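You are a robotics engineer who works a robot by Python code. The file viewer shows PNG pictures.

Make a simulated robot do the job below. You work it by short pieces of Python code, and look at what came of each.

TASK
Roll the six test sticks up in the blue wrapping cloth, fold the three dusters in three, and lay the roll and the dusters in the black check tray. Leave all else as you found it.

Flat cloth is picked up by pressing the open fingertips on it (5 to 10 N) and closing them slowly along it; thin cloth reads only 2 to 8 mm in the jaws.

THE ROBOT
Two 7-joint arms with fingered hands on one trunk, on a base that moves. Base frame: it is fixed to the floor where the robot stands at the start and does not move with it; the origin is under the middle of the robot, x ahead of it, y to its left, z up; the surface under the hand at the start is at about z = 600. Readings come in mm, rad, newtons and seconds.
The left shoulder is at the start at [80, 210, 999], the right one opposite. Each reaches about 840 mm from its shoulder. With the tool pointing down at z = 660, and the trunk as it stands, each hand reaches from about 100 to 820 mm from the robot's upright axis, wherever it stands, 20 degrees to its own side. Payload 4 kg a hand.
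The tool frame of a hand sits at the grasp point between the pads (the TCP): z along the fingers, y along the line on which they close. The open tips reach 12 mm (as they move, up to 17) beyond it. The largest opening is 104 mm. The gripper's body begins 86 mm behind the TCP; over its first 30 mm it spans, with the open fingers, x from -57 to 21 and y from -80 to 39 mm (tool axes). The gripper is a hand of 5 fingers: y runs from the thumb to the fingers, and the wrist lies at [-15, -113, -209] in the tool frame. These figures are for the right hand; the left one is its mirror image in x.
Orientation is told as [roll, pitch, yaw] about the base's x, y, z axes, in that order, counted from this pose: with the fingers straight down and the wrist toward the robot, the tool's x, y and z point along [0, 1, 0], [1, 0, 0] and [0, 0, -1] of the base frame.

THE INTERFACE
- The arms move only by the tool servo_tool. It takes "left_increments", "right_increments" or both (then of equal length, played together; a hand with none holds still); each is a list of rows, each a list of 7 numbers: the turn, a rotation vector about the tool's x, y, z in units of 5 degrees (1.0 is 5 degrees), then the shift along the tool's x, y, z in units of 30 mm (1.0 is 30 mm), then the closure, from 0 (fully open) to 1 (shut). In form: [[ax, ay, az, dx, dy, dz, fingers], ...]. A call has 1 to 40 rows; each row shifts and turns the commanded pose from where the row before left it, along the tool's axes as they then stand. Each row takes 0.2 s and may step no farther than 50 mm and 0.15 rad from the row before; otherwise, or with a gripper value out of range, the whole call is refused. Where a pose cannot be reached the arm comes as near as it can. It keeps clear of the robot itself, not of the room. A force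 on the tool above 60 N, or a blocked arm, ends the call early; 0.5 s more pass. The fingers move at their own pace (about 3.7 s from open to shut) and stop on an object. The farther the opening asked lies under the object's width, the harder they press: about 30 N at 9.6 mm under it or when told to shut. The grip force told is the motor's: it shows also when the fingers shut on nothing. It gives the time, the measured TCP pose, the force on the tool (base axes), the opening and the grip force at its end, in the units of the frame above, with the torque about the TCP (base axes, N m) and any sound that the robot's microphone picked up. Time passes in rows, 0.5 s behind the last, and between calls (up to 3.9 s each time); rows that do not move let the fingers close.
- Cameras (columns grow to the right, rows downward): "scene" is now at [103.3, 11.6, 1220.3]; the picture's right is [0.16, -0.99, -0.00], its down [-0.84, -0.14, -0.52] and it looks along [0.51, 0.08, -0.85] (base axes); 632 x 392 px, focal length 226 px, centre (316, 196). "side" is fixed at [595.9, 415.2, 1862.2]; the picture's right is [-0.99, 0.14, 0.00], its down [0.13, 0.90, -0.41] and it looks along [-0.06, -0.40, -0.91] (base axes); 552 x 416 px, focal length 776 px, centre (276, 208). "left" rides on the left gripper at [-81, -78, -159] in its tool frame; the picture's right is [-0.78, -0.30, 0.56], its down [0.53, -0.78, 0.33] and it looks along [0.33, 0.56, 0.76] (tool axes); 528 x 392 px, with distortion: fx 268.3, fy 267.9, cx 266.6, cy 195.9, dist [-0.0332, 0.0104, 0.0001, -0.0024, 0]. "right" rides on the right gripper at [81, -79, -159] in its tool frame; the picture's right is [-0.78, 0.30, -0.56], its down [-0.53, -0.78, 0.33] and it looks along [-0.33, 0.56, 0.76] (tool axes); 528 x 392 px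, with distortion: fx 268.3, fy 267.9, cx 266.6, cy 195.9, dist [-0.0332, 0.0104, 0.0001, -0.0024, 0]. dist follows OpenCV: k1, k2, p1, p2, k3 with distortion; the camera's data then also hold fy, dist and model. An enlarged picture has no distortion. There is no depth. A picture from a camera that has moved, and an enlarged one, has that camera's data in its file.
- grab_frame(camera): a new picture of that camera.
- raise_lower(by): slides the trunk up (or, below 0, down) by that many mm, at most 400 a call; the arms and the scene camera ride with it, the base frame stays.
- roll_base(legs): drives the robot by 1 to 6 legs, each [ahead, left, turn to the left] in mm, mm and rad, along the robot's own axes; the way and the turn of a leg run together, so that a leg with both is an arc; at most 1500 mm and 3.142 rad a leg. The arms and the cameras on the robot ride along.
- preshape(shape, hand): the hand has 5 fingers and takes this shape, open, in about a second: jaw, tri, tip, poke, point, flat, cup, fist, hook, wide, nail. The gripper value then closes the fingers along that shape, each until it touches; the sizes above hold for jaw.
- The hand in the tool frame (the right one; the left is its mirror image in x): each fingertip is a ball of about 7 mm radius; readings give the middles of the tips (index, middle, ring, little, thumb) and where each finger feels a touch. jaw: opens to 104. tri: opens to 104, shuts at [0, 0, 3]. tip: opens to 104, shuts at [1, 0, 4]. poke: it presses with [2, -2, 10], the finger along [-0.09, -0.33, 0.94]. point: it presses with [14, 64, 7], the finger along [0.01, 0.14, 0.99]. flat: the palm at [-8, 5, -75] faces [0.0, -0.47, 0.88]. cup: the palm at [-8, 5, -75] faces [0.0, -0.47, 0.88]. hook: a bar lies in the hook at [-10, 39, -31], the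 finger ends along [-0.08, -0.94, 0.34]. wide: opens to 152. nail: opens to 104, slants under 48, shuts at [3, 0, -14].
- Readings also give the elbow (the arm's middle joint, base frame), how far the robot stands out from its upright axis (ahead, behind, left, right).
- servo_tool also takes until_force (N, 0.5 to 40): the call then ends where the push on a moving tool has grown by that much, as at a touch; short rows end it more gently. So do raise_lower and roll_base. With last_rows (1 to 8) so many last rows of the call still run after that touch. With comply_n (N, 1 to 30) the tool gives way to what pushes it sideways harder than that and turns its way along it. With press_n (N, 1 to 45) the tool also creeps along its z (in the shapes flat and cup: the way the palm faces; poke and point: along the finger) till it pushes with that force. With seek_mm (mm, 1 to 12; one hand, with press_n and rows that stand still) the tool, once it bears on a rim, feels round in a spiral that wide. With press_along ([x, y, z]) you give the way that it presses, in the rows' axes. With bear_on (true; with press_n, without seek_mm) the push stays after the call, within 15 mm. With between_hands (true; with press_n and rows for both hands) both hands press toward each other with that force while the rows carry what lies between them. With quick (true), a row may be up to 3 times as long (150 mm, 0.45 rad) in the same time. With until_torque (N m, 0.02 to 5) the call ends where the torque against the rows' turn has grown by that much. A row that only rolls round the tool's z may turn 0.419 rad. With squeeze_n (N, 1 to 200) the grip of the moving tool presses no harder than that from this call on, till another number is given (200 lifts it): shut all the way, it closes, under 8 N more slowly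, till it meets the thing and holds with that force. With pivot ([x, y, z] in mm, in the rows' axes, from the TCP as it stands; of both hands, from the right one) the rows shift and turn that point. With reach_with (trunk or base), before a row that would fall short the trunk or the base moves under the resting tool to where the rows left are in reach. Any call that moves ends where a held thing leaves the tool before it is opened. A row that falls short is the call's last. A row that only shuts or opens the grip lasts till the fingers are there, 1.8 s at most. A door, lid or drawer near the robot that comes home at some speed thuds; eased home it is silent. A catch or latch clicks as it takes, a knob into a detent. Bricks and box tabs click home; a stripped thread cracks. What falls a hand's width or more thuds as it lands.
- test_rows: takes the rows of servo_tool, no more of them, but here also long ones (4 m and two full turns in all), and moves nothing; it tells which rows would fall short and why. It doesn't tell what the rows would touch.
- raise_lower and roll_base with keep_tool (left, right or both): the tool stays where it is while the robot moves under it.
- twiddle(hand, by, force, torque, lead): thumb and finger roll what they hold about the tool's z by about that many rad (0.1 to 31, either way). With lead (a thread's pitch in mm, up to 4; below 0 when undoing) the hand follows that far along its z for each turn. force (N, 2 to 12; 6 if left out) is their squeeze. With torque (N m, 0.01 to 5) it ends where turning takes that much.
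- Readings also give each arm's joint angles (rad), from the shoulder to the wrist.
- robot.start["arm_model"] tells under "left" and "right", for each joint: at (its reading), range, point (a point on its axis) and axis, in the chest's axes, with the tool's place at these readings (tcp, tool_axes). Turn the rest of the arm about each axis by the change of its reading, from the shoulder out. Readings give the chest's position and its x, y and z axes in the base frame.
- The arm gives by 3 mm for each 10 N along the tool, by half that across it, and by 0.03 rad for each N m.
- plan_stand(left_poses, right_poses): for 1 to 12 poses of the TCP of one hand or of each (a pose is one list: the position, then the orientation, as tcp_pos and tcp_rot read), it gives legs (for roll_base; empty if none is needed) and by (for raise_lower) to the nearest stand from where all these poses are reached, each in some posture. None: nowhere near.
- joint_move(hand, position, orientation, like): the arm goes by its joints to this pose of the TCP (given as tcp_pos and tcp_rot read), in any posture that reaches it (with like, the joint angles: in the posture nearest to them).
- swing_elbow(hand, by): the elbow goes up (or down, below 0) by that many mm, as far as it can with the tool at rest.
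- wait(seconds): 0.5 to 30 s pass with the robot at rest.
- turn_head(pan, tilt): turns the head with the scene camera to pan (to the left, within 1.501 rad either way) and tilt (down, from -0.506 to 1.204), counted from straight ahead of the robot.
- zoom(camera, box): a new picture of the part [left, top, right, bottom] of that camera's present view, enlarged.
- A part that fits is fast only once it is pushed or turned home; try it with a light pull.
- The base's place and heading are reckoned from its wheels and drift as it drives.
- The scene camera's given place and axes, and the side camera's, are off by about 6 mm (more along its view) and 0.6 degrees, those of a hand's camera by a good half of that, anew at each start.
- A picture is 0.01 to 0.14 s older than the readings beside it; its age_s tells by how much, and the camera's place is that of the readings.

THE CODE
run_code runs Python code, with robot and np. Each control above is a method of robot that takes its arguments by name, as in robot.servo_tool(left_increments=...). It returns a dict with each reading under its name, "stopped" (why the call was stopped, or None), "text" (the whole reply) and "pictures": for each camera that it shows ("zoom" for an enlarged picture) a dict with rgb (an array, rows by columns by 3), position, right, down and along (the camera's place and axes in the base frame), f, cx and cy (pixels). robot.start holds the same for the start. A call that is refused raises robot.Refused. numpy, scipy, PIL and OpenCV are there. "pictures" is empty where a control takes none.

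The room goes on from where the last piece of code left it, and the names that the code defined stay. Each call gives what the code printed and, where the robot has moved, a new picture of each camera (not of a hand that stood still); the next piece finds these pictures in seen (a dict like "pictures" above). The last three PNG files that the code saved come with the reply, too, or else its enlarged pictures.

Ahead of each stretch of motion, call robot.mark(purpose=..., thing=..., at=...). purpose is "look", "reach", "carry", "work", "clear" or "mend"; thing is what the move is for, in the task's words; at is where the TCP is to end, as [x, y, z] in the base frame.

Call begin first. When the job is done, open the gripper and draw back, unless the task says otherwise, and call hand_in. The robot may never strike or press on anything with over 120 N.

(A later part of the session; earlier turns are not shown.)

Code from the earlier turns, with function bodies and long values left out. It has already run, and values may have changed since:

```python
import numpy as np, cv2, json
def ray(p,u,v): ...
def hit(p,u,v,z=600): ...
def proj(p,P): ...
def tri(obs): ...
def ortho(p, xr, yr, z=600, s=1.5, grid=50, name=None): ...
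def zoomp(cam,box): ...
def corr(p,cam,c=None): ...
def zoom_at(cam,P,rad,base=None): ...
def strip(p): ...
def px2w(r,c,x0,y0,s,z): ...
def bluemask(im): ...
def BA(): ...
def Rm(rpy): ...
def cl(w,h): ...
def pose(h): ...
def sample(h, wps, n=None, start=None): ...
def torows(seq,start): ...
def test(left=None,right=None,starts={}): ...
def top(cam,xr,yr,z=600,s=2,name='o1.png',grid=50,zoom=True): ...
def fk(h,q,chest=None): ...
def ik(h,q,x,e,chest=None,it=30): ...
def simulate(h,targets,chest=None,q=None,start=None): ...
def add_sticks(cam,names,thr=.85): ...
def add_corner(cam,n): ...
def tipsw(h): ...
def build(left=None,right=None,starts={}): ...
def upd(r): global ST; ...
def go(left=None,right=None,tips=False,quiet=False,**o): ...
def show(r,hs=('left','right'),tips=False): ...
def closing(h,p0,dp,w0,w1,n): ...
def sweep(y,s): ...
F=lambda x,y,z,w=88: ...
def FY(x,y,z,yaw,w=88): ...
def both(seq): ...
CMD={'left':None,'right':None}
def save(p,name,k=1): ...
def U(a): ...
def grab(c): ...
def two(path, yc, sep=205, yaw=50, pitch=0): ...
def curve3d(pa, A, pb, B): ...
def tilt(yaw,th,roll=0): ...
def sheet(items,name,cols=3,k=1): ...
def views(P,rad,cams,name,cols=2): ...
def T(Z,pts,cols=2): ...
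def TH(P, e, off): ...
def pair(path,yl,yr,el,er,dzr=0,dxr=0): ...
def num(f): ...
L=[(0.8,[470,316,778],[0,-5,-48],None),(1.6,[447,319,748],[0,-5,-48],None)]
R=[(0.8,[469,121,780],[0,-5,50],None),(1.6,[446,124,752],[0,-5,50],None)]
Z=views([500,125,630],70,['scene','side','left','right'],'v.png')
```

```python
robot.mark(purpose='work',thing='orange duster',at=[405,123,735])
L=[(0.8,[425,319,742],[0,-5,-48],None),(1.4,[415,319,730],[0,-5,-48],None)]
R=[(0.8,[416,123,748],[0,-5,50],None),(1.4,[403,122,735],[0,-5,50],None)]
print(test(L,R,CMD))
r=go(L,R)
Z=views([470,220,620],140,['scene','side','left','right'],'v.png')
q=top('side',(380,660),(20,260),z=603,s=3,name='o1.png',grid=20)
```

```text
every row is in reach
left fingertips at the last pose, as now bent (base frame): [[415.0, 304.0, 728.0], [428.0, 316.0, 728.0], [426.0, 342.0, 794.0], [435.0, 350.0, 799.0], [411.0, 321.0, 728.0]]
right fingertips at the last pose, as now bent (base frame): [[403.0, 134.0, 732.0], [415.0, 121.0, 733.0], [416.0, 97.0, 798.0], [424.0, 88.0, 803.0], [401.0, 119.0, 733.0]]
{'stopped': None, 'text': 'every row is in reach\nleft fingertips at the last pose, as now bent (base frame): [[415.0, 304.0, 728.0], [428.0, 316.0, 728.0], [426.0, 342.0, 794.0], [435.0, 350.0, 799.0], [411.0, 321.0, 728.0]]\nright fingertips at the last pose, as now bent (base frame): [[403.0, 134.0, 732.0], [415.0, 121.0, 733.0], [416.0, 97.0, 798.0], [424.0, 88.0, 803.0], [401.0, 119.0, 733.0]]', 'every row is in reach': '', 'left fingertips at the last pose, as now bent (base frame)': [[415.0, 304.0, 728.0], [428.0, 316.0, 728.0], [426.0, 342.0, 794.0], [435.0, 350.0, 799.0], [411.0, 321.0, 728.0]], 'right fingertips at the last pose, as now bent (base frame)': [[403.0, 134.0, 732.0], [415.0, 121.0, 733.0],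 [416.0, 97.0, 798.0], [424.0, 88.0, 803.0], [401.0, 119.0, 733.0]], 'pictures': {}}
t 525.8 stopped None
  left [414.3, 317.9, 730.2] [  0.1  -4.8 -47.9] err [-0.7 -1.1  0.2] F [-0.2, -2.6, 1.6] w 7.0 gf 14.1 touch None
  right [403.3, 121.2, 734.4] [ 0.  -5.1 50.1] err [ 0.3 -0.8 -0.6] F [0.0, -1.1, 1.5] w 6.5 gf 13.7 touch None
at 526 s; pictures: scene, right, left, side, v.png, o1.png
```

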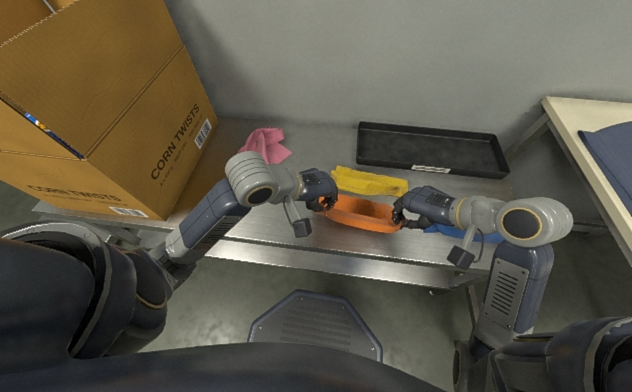

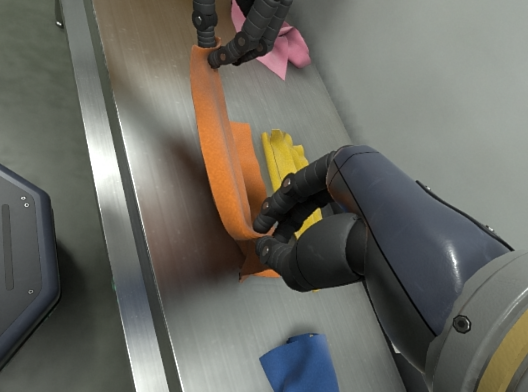

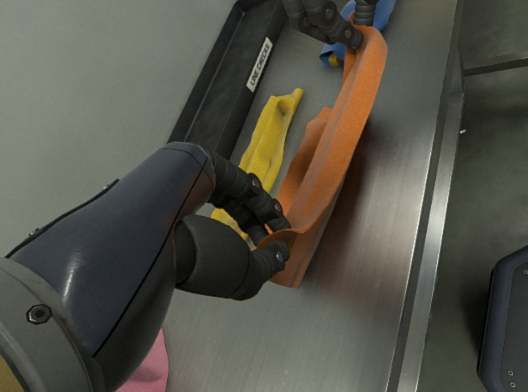

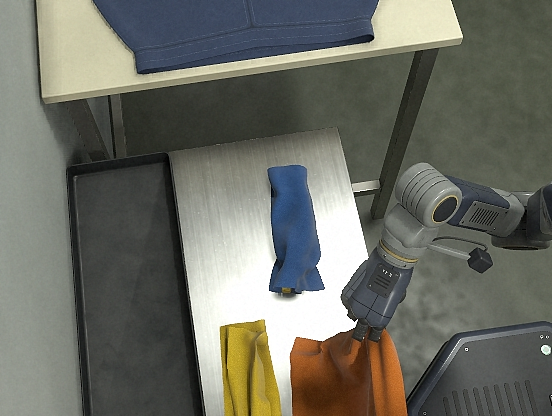

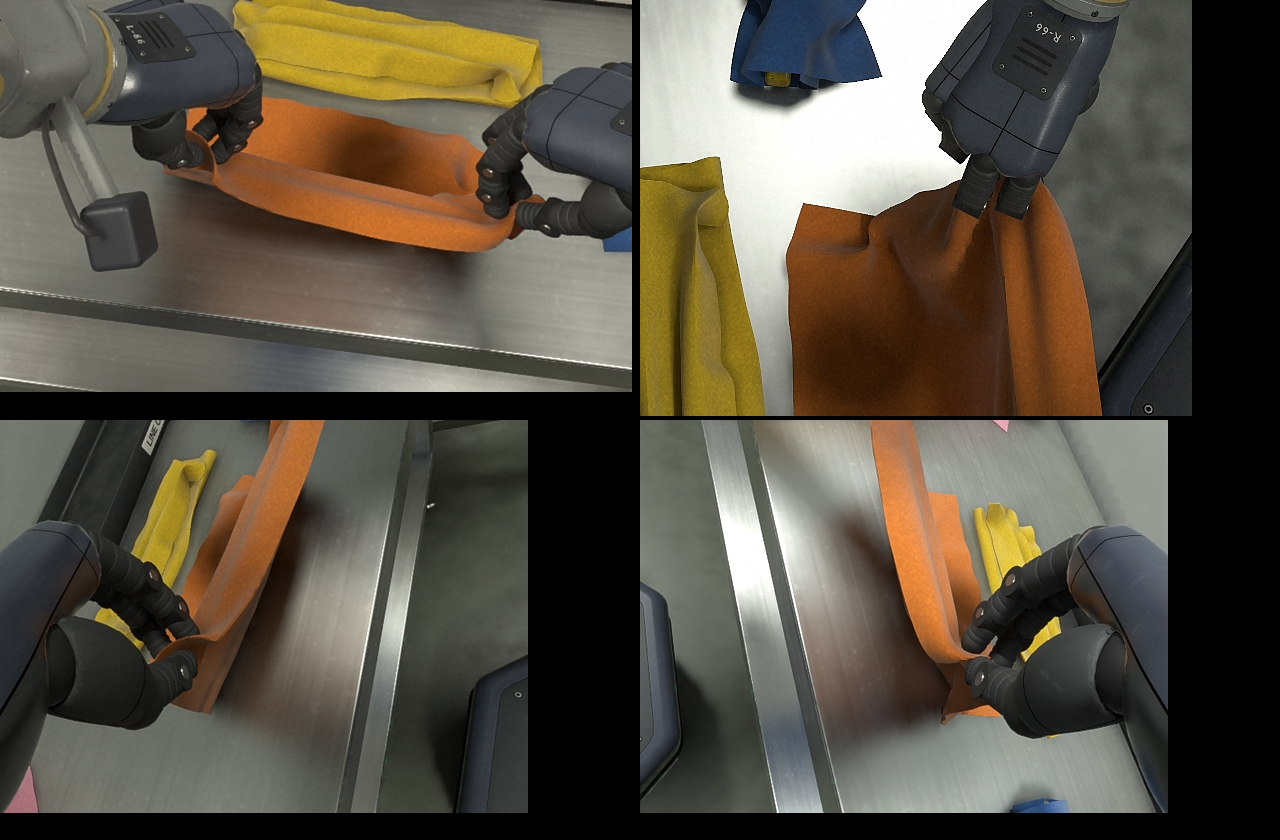

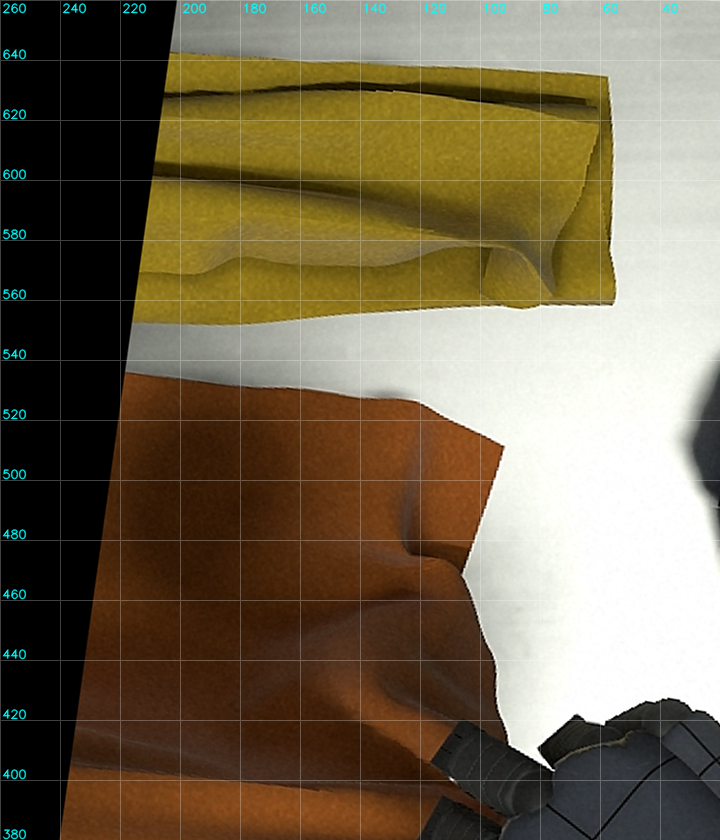

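```python
print(hit(Z[3],955-640,495-420,602))
T(Z,[(166,172),(210,712)])
T(Z,[(250,476),(803,204)])
Z=views([470,115,620],50,['scene','side','left','right'],'v.png')
```

```text
[548.98663105 334.14977712 602.        ]
[462.  343.2 598.1] [0.2 0.2]
[509.1  87.3 591.4] [2.5 2.5]
at 526 s; pictures: v.png
```

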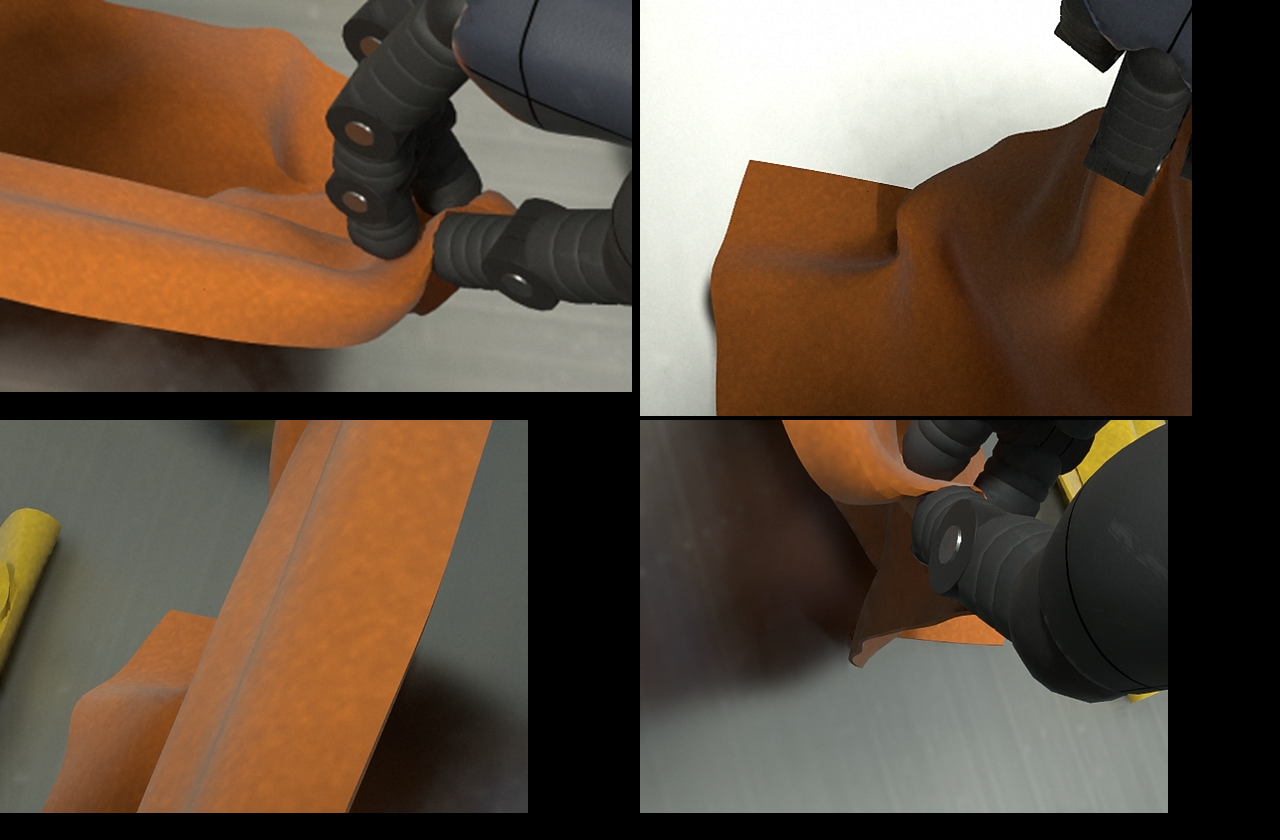

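```python
def UV(c,ang):
    a=np.radians(ang); u=np.array([np.cos(a),-np.sin(a)]); v=np.array([np.sin(a),np.cos(a)])
    return lambda uu,vv,z: [*(np.array(c)+uu*u+vv*v),z]
F=UV((533,213),7)
robot.mark(purpose='work',thing='orange duster',at=F(-8,-97,657))
path=[(0.8,-90,716),(1.6,-54,686),(2.6,-8,657)]
L=[(t,F(u,98,z),[0,-5,-52],None) for t,u,z in path]
R=[(t,F(u,-97,z),[0,-5,46],None) for t,u,z in path]
r=go(L,R)
Z=views([490,220,620],140,['scene','side','left','right'],'v.png')
q=top('side',(380,660),(20,260),z=606,s=3,name='o1.png',grid=20)
```

```text
t 529.3 stopped None
  left [536.7, 310.5, 656.6] [  0.2  -4.6 -52.3] err [-0.3 -0.7 -0.4] F [-0.6, -1.2, 0.9] w 7.0 gf 14.3 touch None
  right [513.3, 116.7, 656.1] [ 0.2 -4.7 46.4] err [ 0.1 -1.  -0.9] F [-3.3, 1.2, -1.0] w 6.5 gf 13.9 touch None
at 529 s; pictures: scene, right, left, side, v.png, o1.png
```

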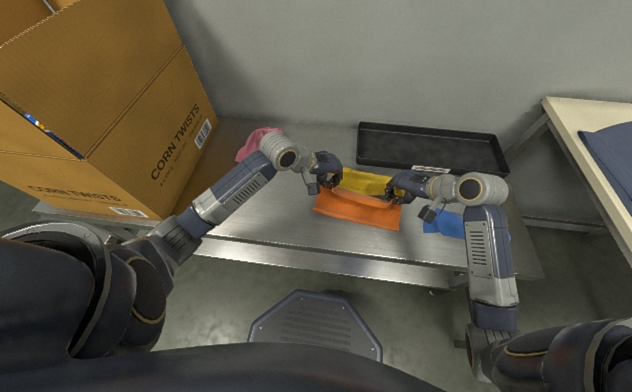

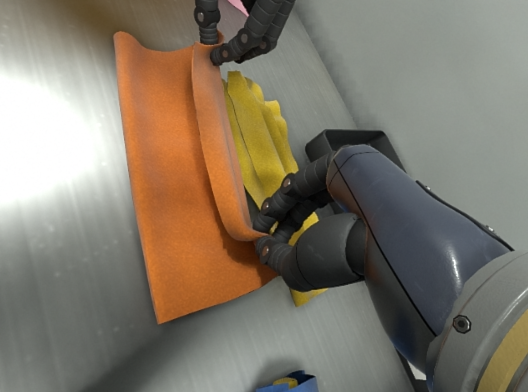

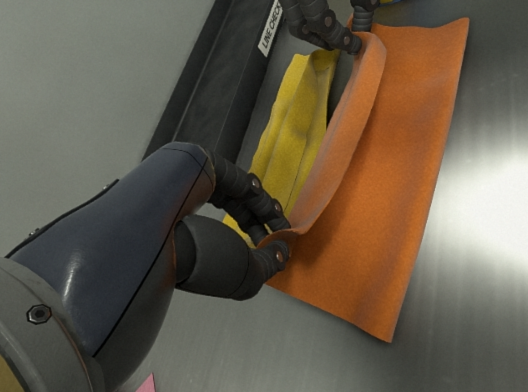

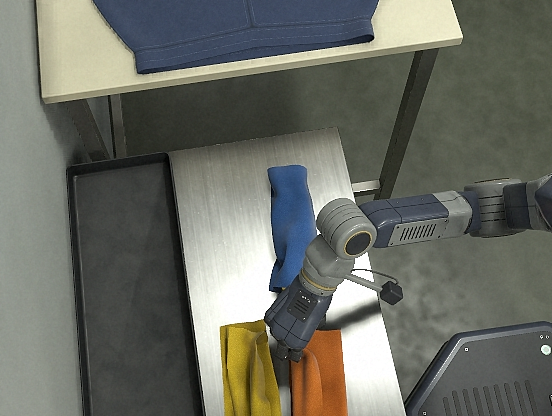

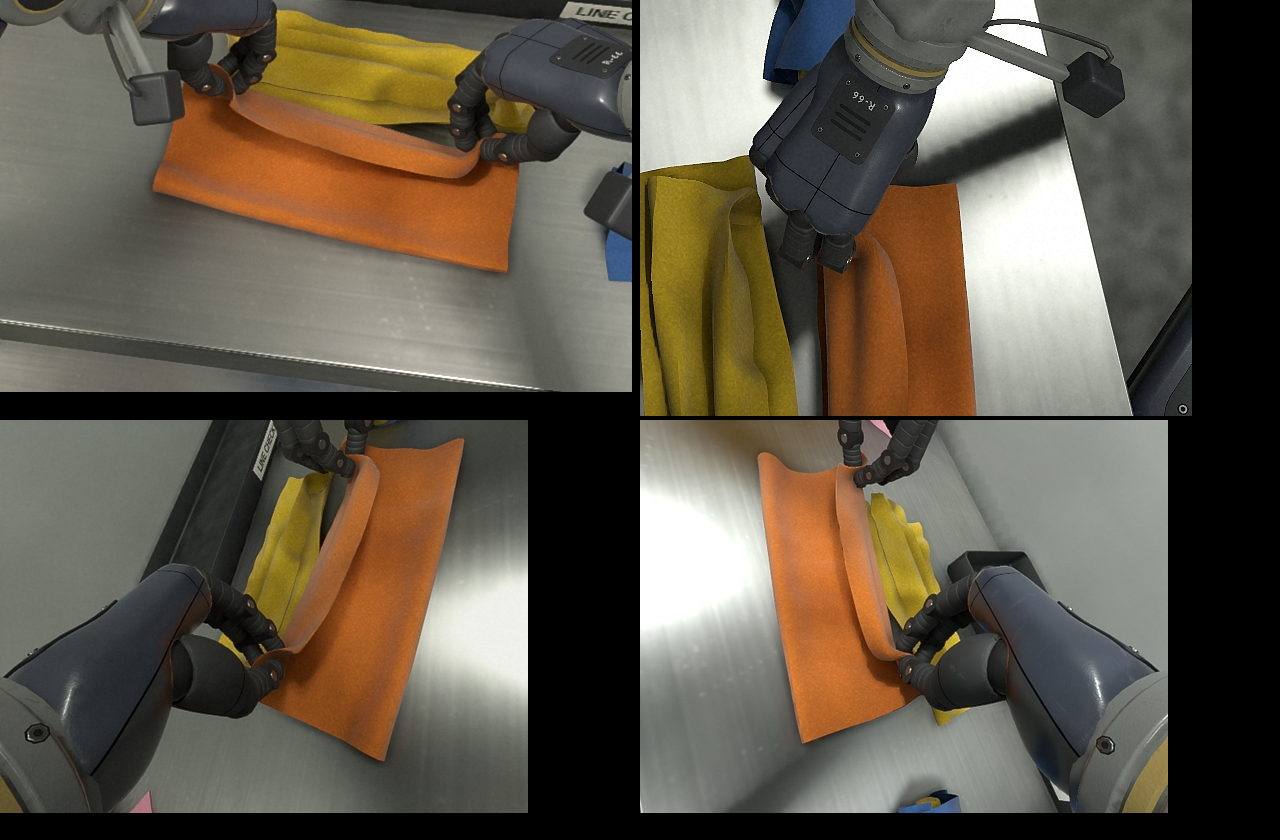

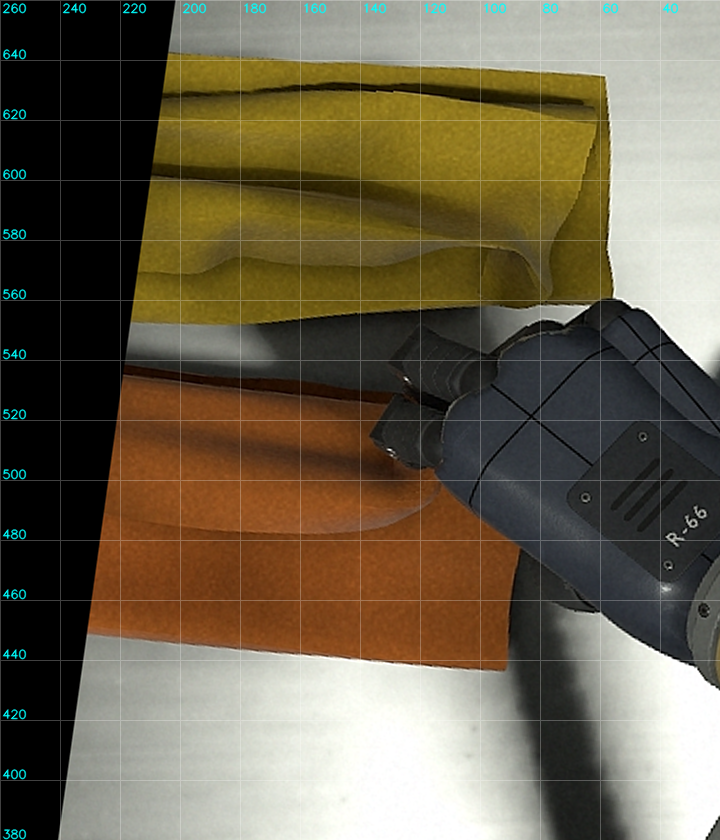

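```python
robot.mark(purpose='work',thing='orange duster',at=F(-41,-97,620))
path=[(0.6,-13,645),(1.2,-27,631),(1.8,-41,620)]
L=[(t,F(u,99,z),[0,-5,-52],None) for t,u,z in path]
R=[(t,F(u,-98,z),[0,-5,46],None) for t,u,z in path]
r=go(L,R)
Z=views([490,220,620],140,['scene','side','left','right'],'v.png')
q=top('side',(380,660),(20,260),z=610,s=3,name='o1.png',grid=20)
```

```text
t 531.5 stopped None
  left [504.1, 315.7, 619.8] [  0.3  -4.7 -52.3] err [-0.3 -0.6 -0.2] F [-0.7, -2.2, 0.6] w 7.0 gf 13.9 touch None
  right [480.6, 119.7, 619.4] [ 0.1 -4.8 46.3] err [ 0.2 -1.  -0.6] F [0.8, 0.5, 2.1] w 6.5 gf 13.8 touch None
at 531 s; pictures: scene, right, left, side, v.png, o1.png
```

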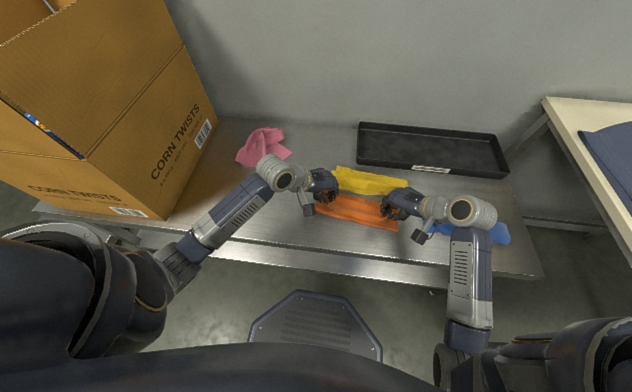

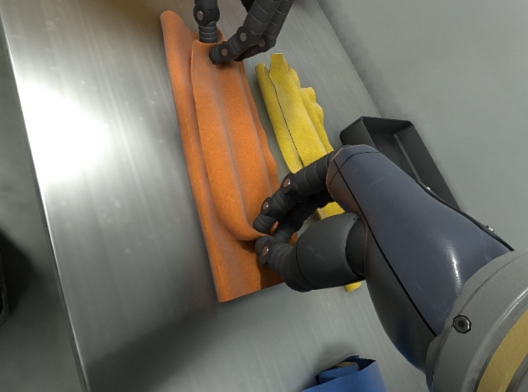

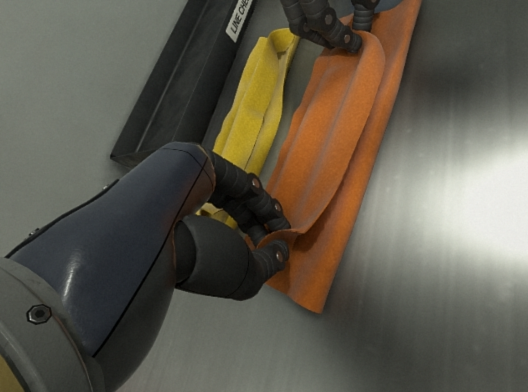

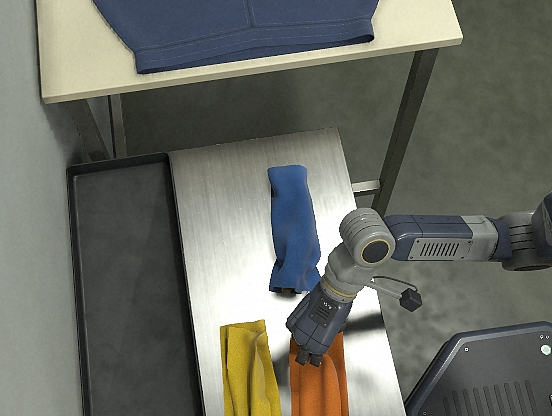

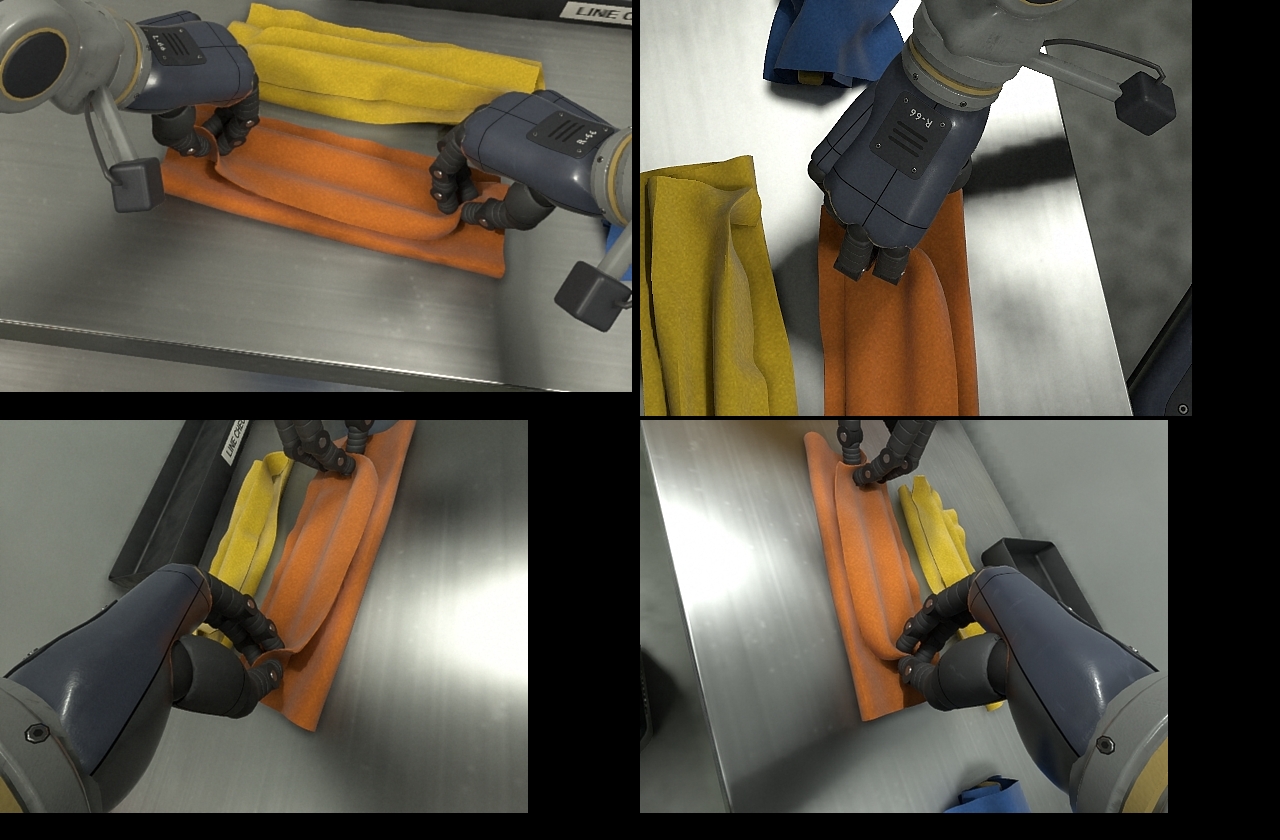

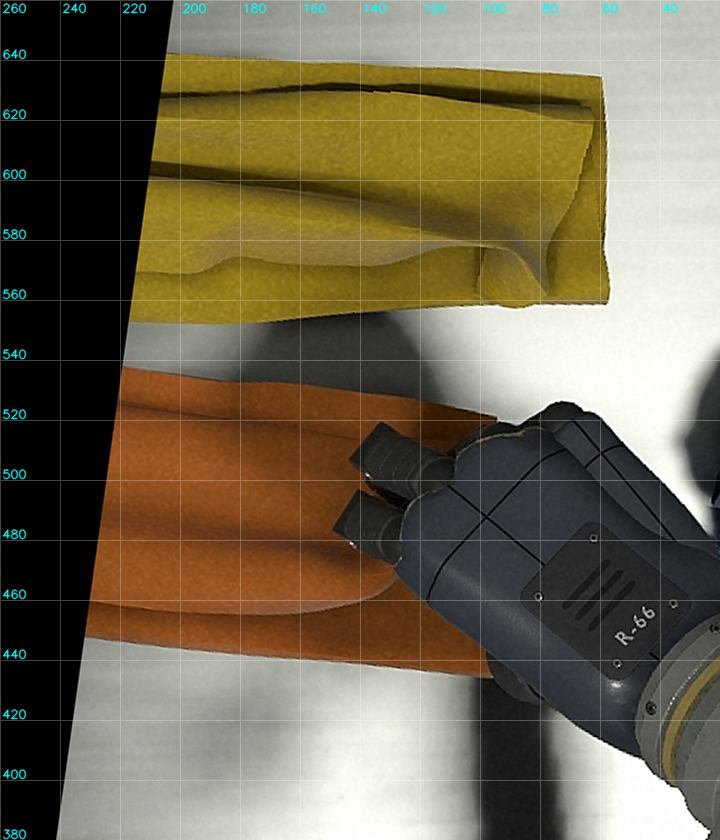

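```python
robot.mark(purpose='clear',thing='orange duster',at=[468,108,660])
def u3(d): 
    v=U(d); return np.array([v[0],v[1],0.])
pl=np.array(F(-42,99,615.8)); pr=np.array(F(-42,-98,616.0))
def opening(p,d,w1,t0,n):
    return [(t0+(k+1)*.2,p-u3(d)*(w1-7)/2*(k+1)/n,None,7+(w1-7)*(k+1)/n if k>0 else 13) for k in range(n)]
L=[(0.4,pl,[0,-3.5,-52],None)]+opening(pl,-52,32,0.4,6)
R=[(0.4,pr,[0,-3.5,46],None)]+opening(pr,46,32,0.4,6)
L+=[(2.0,L[-1][1],None,32),(2.8,L[-1][1]+[0,0,40],None,34)]
R+=[(2.0,R[-1][1],None,32),(2.8,R[-1][1]+[0,0,40],None,34)]
r=go(L,R)
Z=views([490,220,620],140,['scene','side','left','right'],'v.png')
```

```text
t 534.7 stopped None
  left [494.7, 325.5, 655.9] [  0.1  -3.2 -52.3] err [-1.  -0.7  0.1] F [-0.6, -1.5, 0.5] w 34.3 gf 0.1 touch None
  right [470.4, 110.9, 654.3] [ 0.  -3.6 46.3] err [-0.3 -1.  -1.7] F [-0.2, -0.5, -0.6] w 33.5 gf 0.0 touch None
at 535 s; pictures: scene, right, left, side, v.png
```

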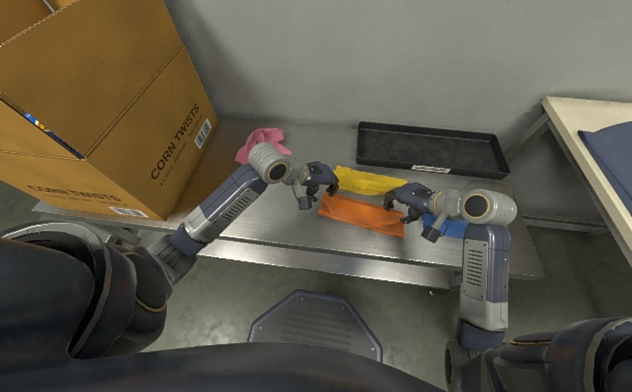

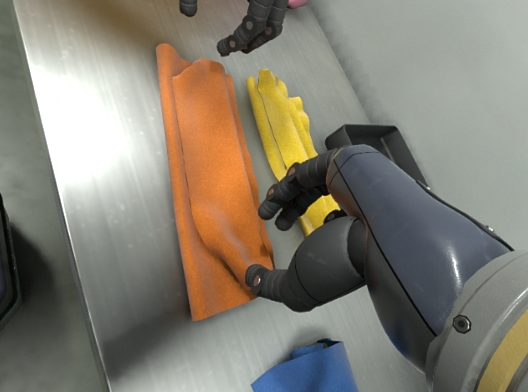

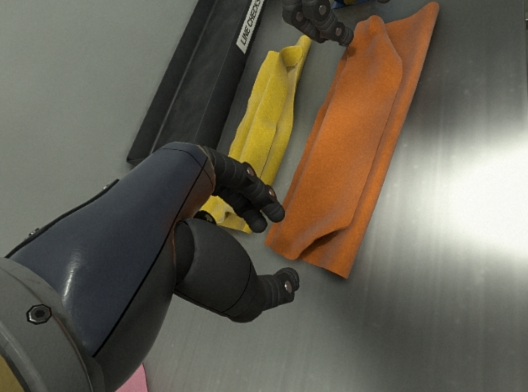

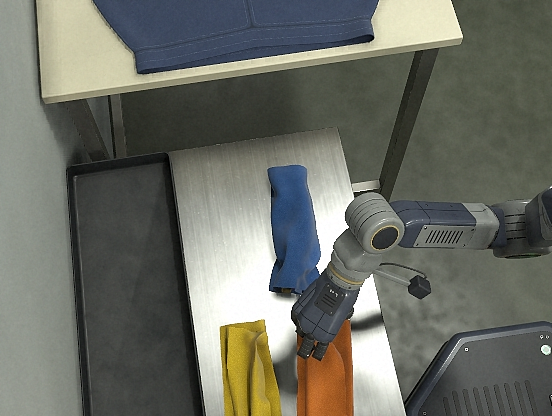

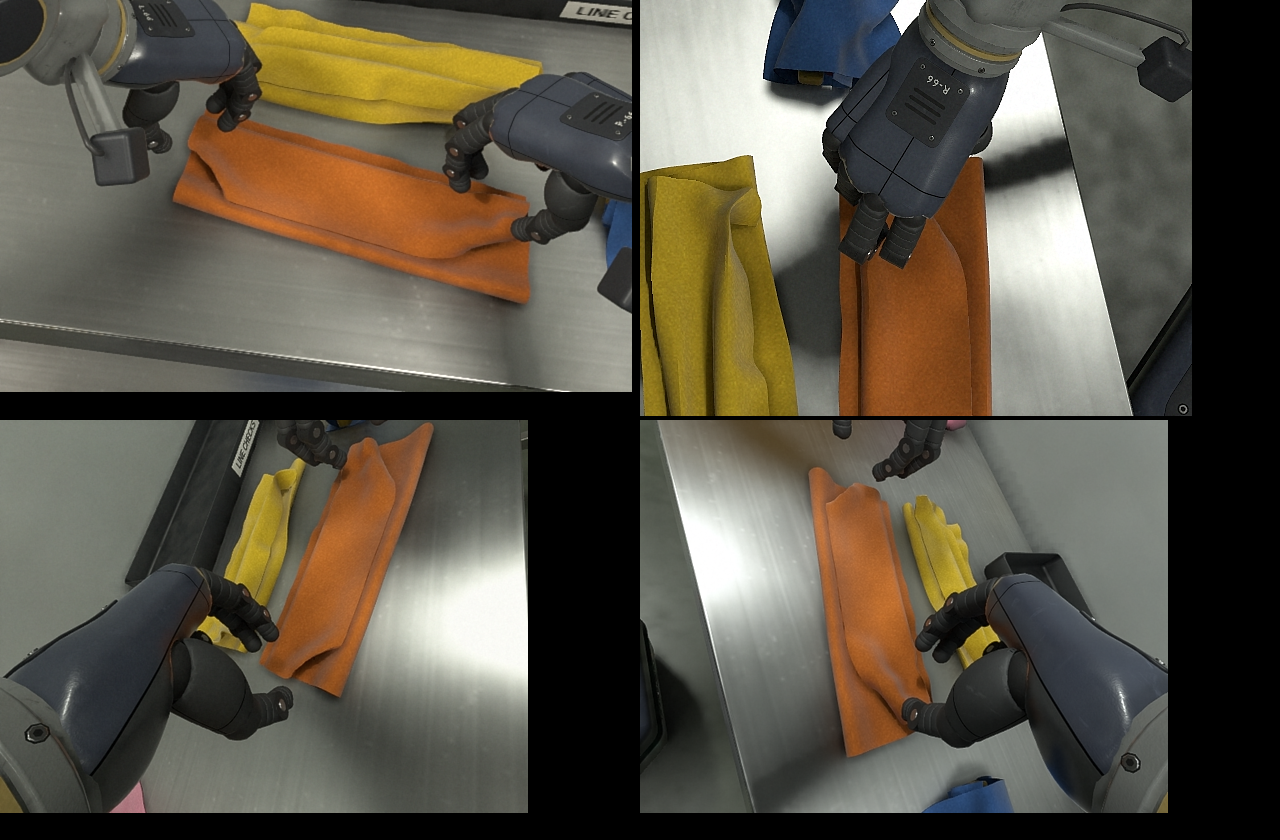

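```python
z1=zoom_at('scene',[690,555,610],140); save(z1,'p1.png',2)
q=top('scene',(540,840),(420,720),z=605,s=3,name='o1.png',grid=20)
```

```text
at 535 s; pictures: p1.png, o1.png
```

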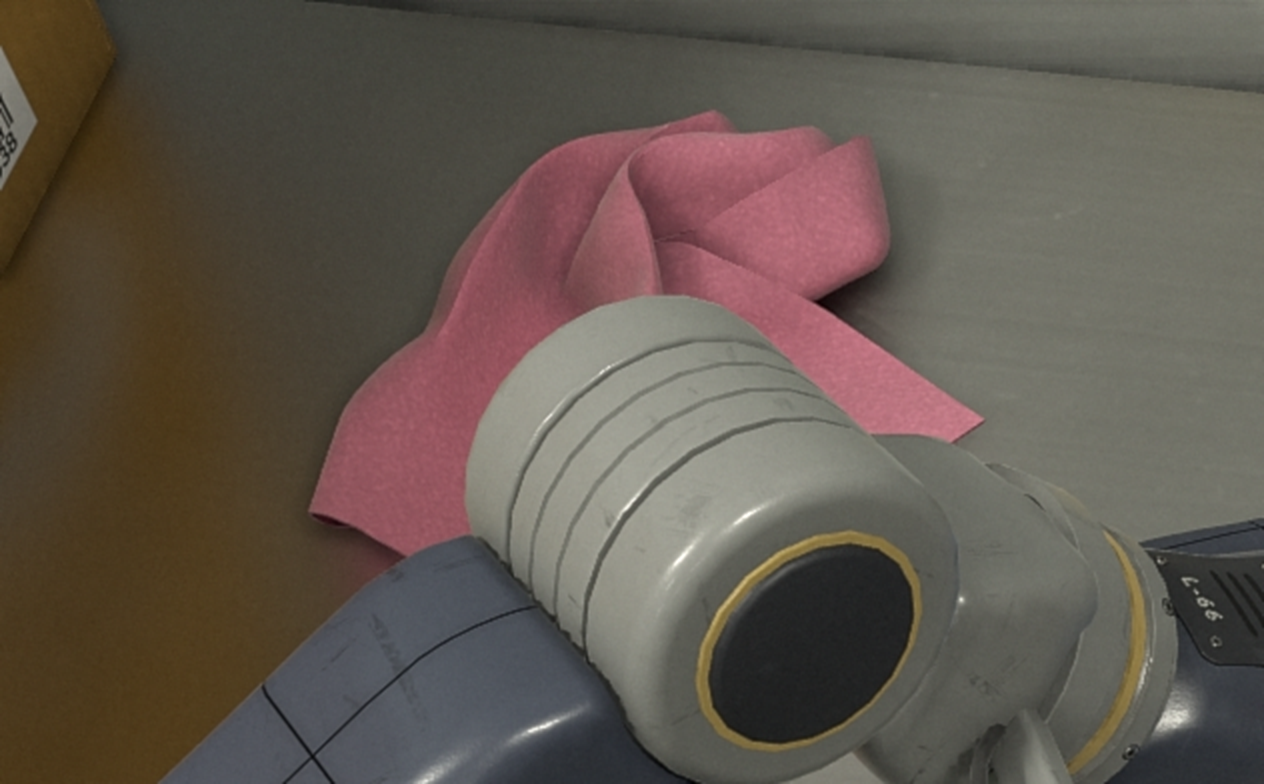

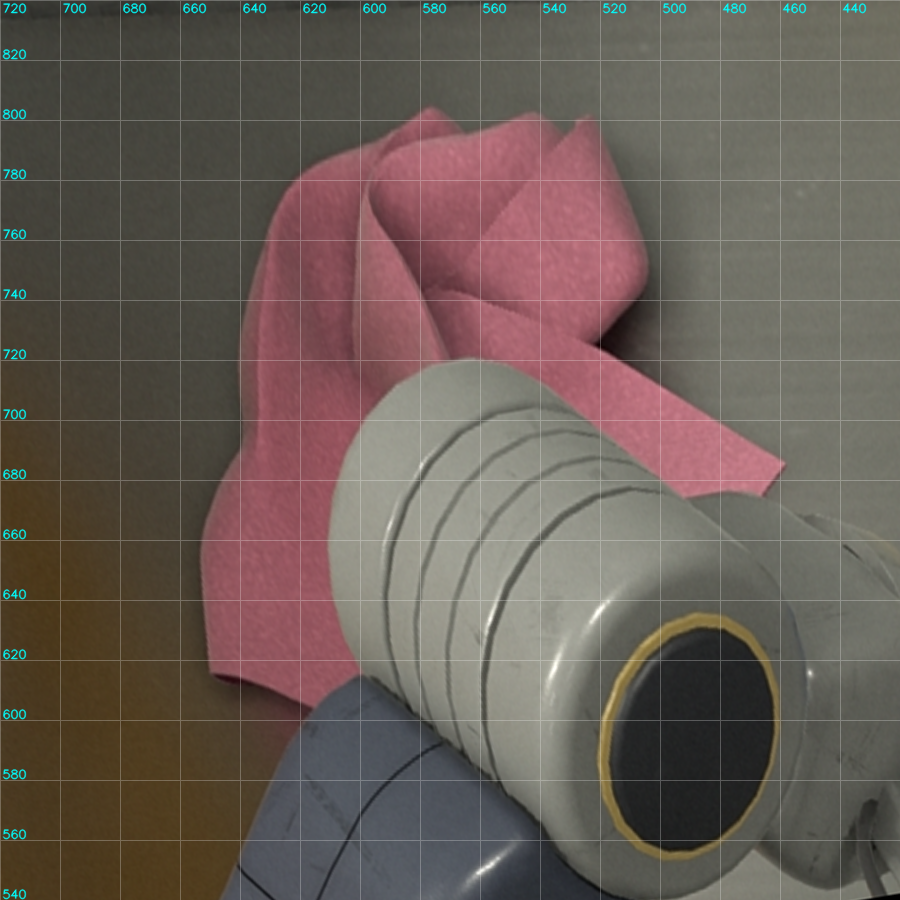

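```python
robot.mark(purpose='reach',thing='pink duster',at=[640,628,610])
L=[(0.6,[505,370,700],[0,-3,-45],None),(1.6,[560,540,720],[0,-3,-25],None),(2.4,[600,620,695],[0,-3,-15],44)]
simulate('left',[(w[1],w[2]) for w in L]+[([640,630,610],[0,-3,-15])])
_=test(L,None,CMD)
```

```text
[505, 370, 700] [0, -3, -45] err 0.000 elbow [229. 638. 754.] wrist [428. 468. 903.] q [ 0.83  0.65 -1.22  1.89  0.77 -1.34 -0.12]
[560, 540, 720] [0, -3, -25] err 0.000 elbow [204. 675. 770.] wrist [454. 606. 923.] q [ 1.07  0.74 -1.04  1.75  0.86 -1.37 -0.2 ]
[600, 620, 695] [0, -3, -15] err 0.000 elbow [208. 684. 779.] wrist [484. 667. 898.] q [ 1.07  0.79 -0.98  1.51  0.85 -1.25 -0.24]
[640, 630, 610] [0, -3, -15] err 0.000 elbow [226. 668. 773.] wrist [524. 677. 813.] q [ 0.96  0.76 -0.99  1.18  0.87 -0.99 -0.4 ]
every row is in reach
left fingertips at the last pose, as now bent (base frame): [[621.0, 604.0, 693.0], [626.0, 621.0, 693.0], [597.0, 645.0, 751.0], [599.0, 657.0, 757.0], [577.0, 625.0, 691.0]]
at 535 s; pictures: scene, side
```

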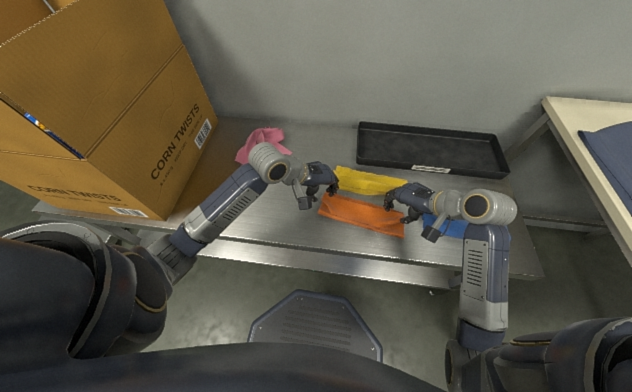

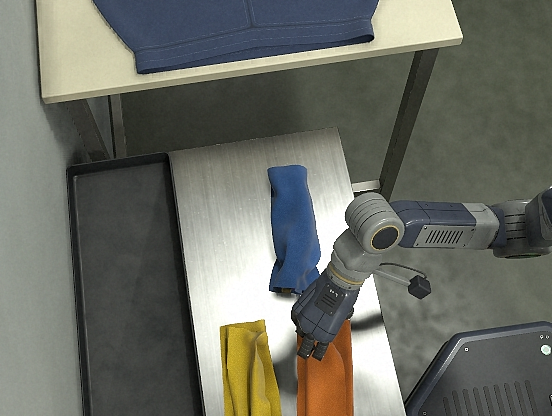

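```python
r=go(L,None)
Z=views([660,590,610],110,['scene','left'],'v.png')
q=top('left',(540,840),(420,720),z=605,s=3,name='o1.png',grid=20)
```

```text
t 538.1 stopped None
  left [600.1, 618.3, 695.6] [ -0.1  -2.8 -15.1] err [ 0.1 -1.7  0.6] F [1.0, -0.3, 0.6] w 42.9 gf 0.1 touch None
at 538 s; pictures: scene, left, side, v.png, o1.png
```

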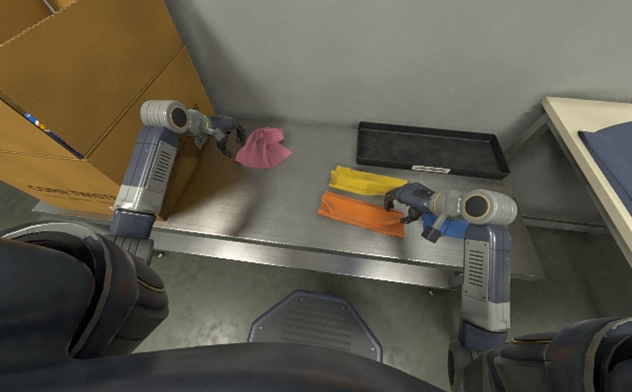

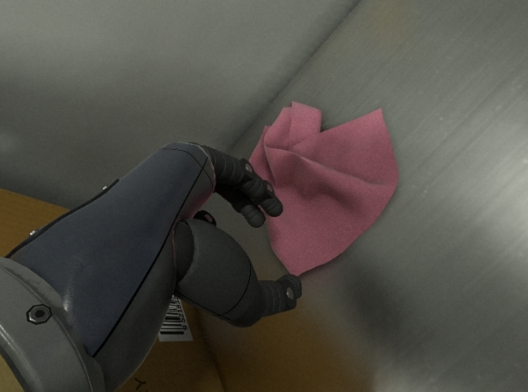

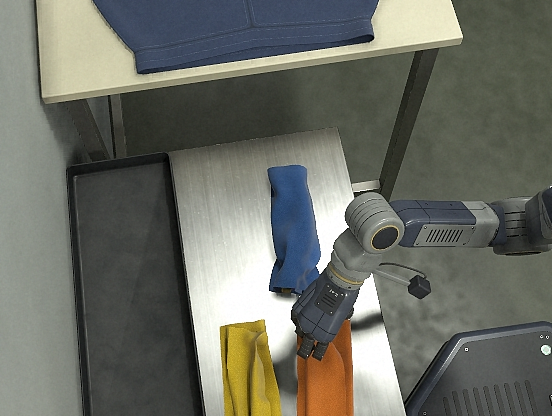

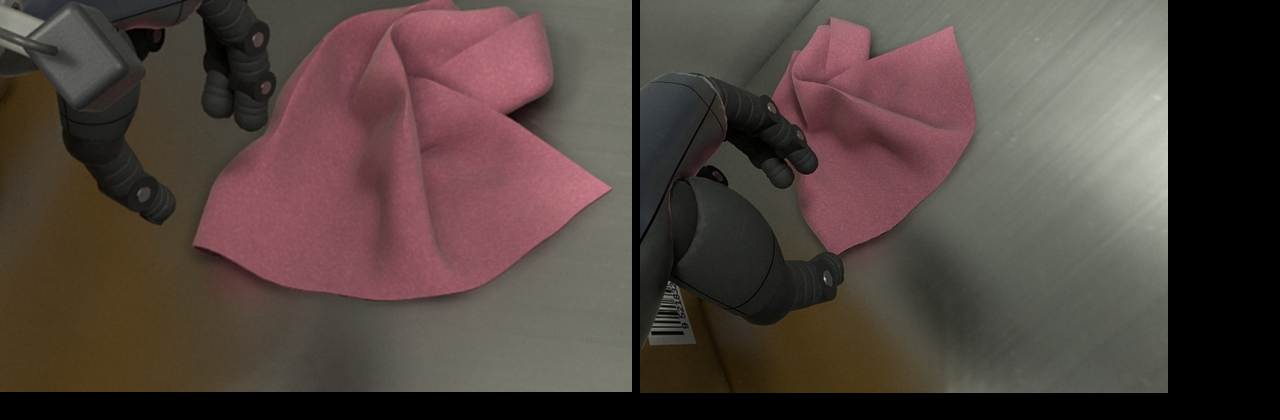

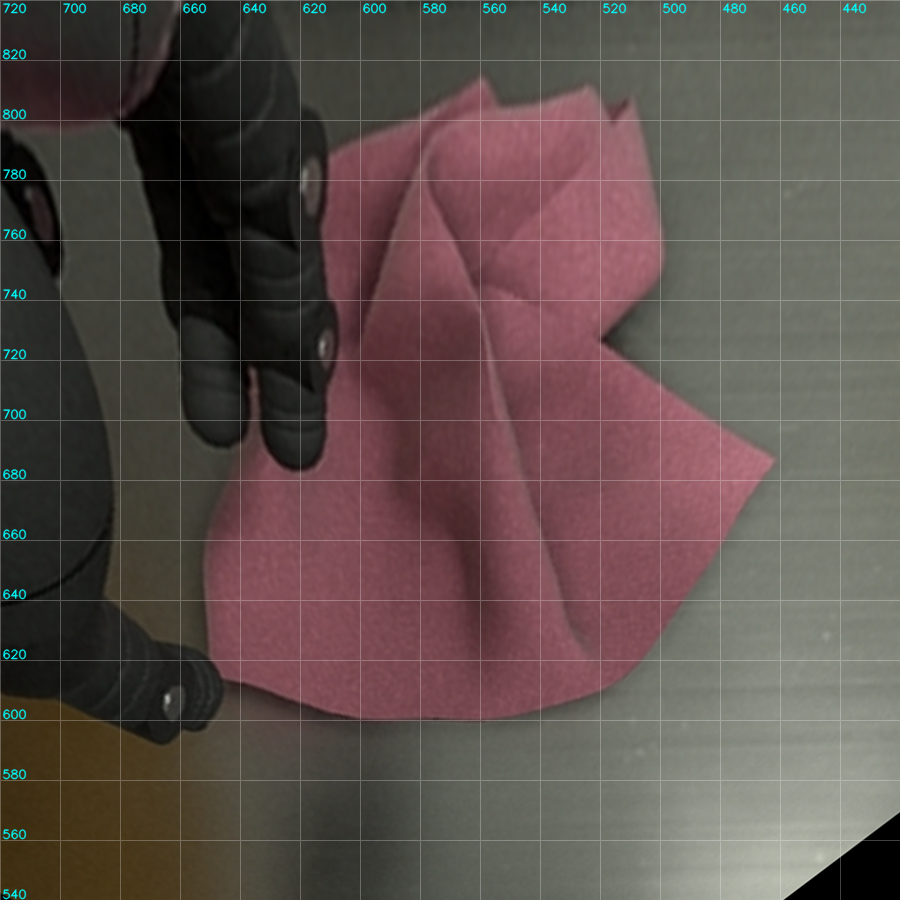

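```python
z=zoom_at('scene',[625,635,605],35); save(z,'p1.png',2)
z=zoom_at('left',[630,635,605],40); save(z,'p2.png',2)
z=zoom_at('right',[680,560,605],130)
if z: save(z,'p3.png',2)
```

```text
at 538 s; pictures: p1.png, p2.png, p3.png
```

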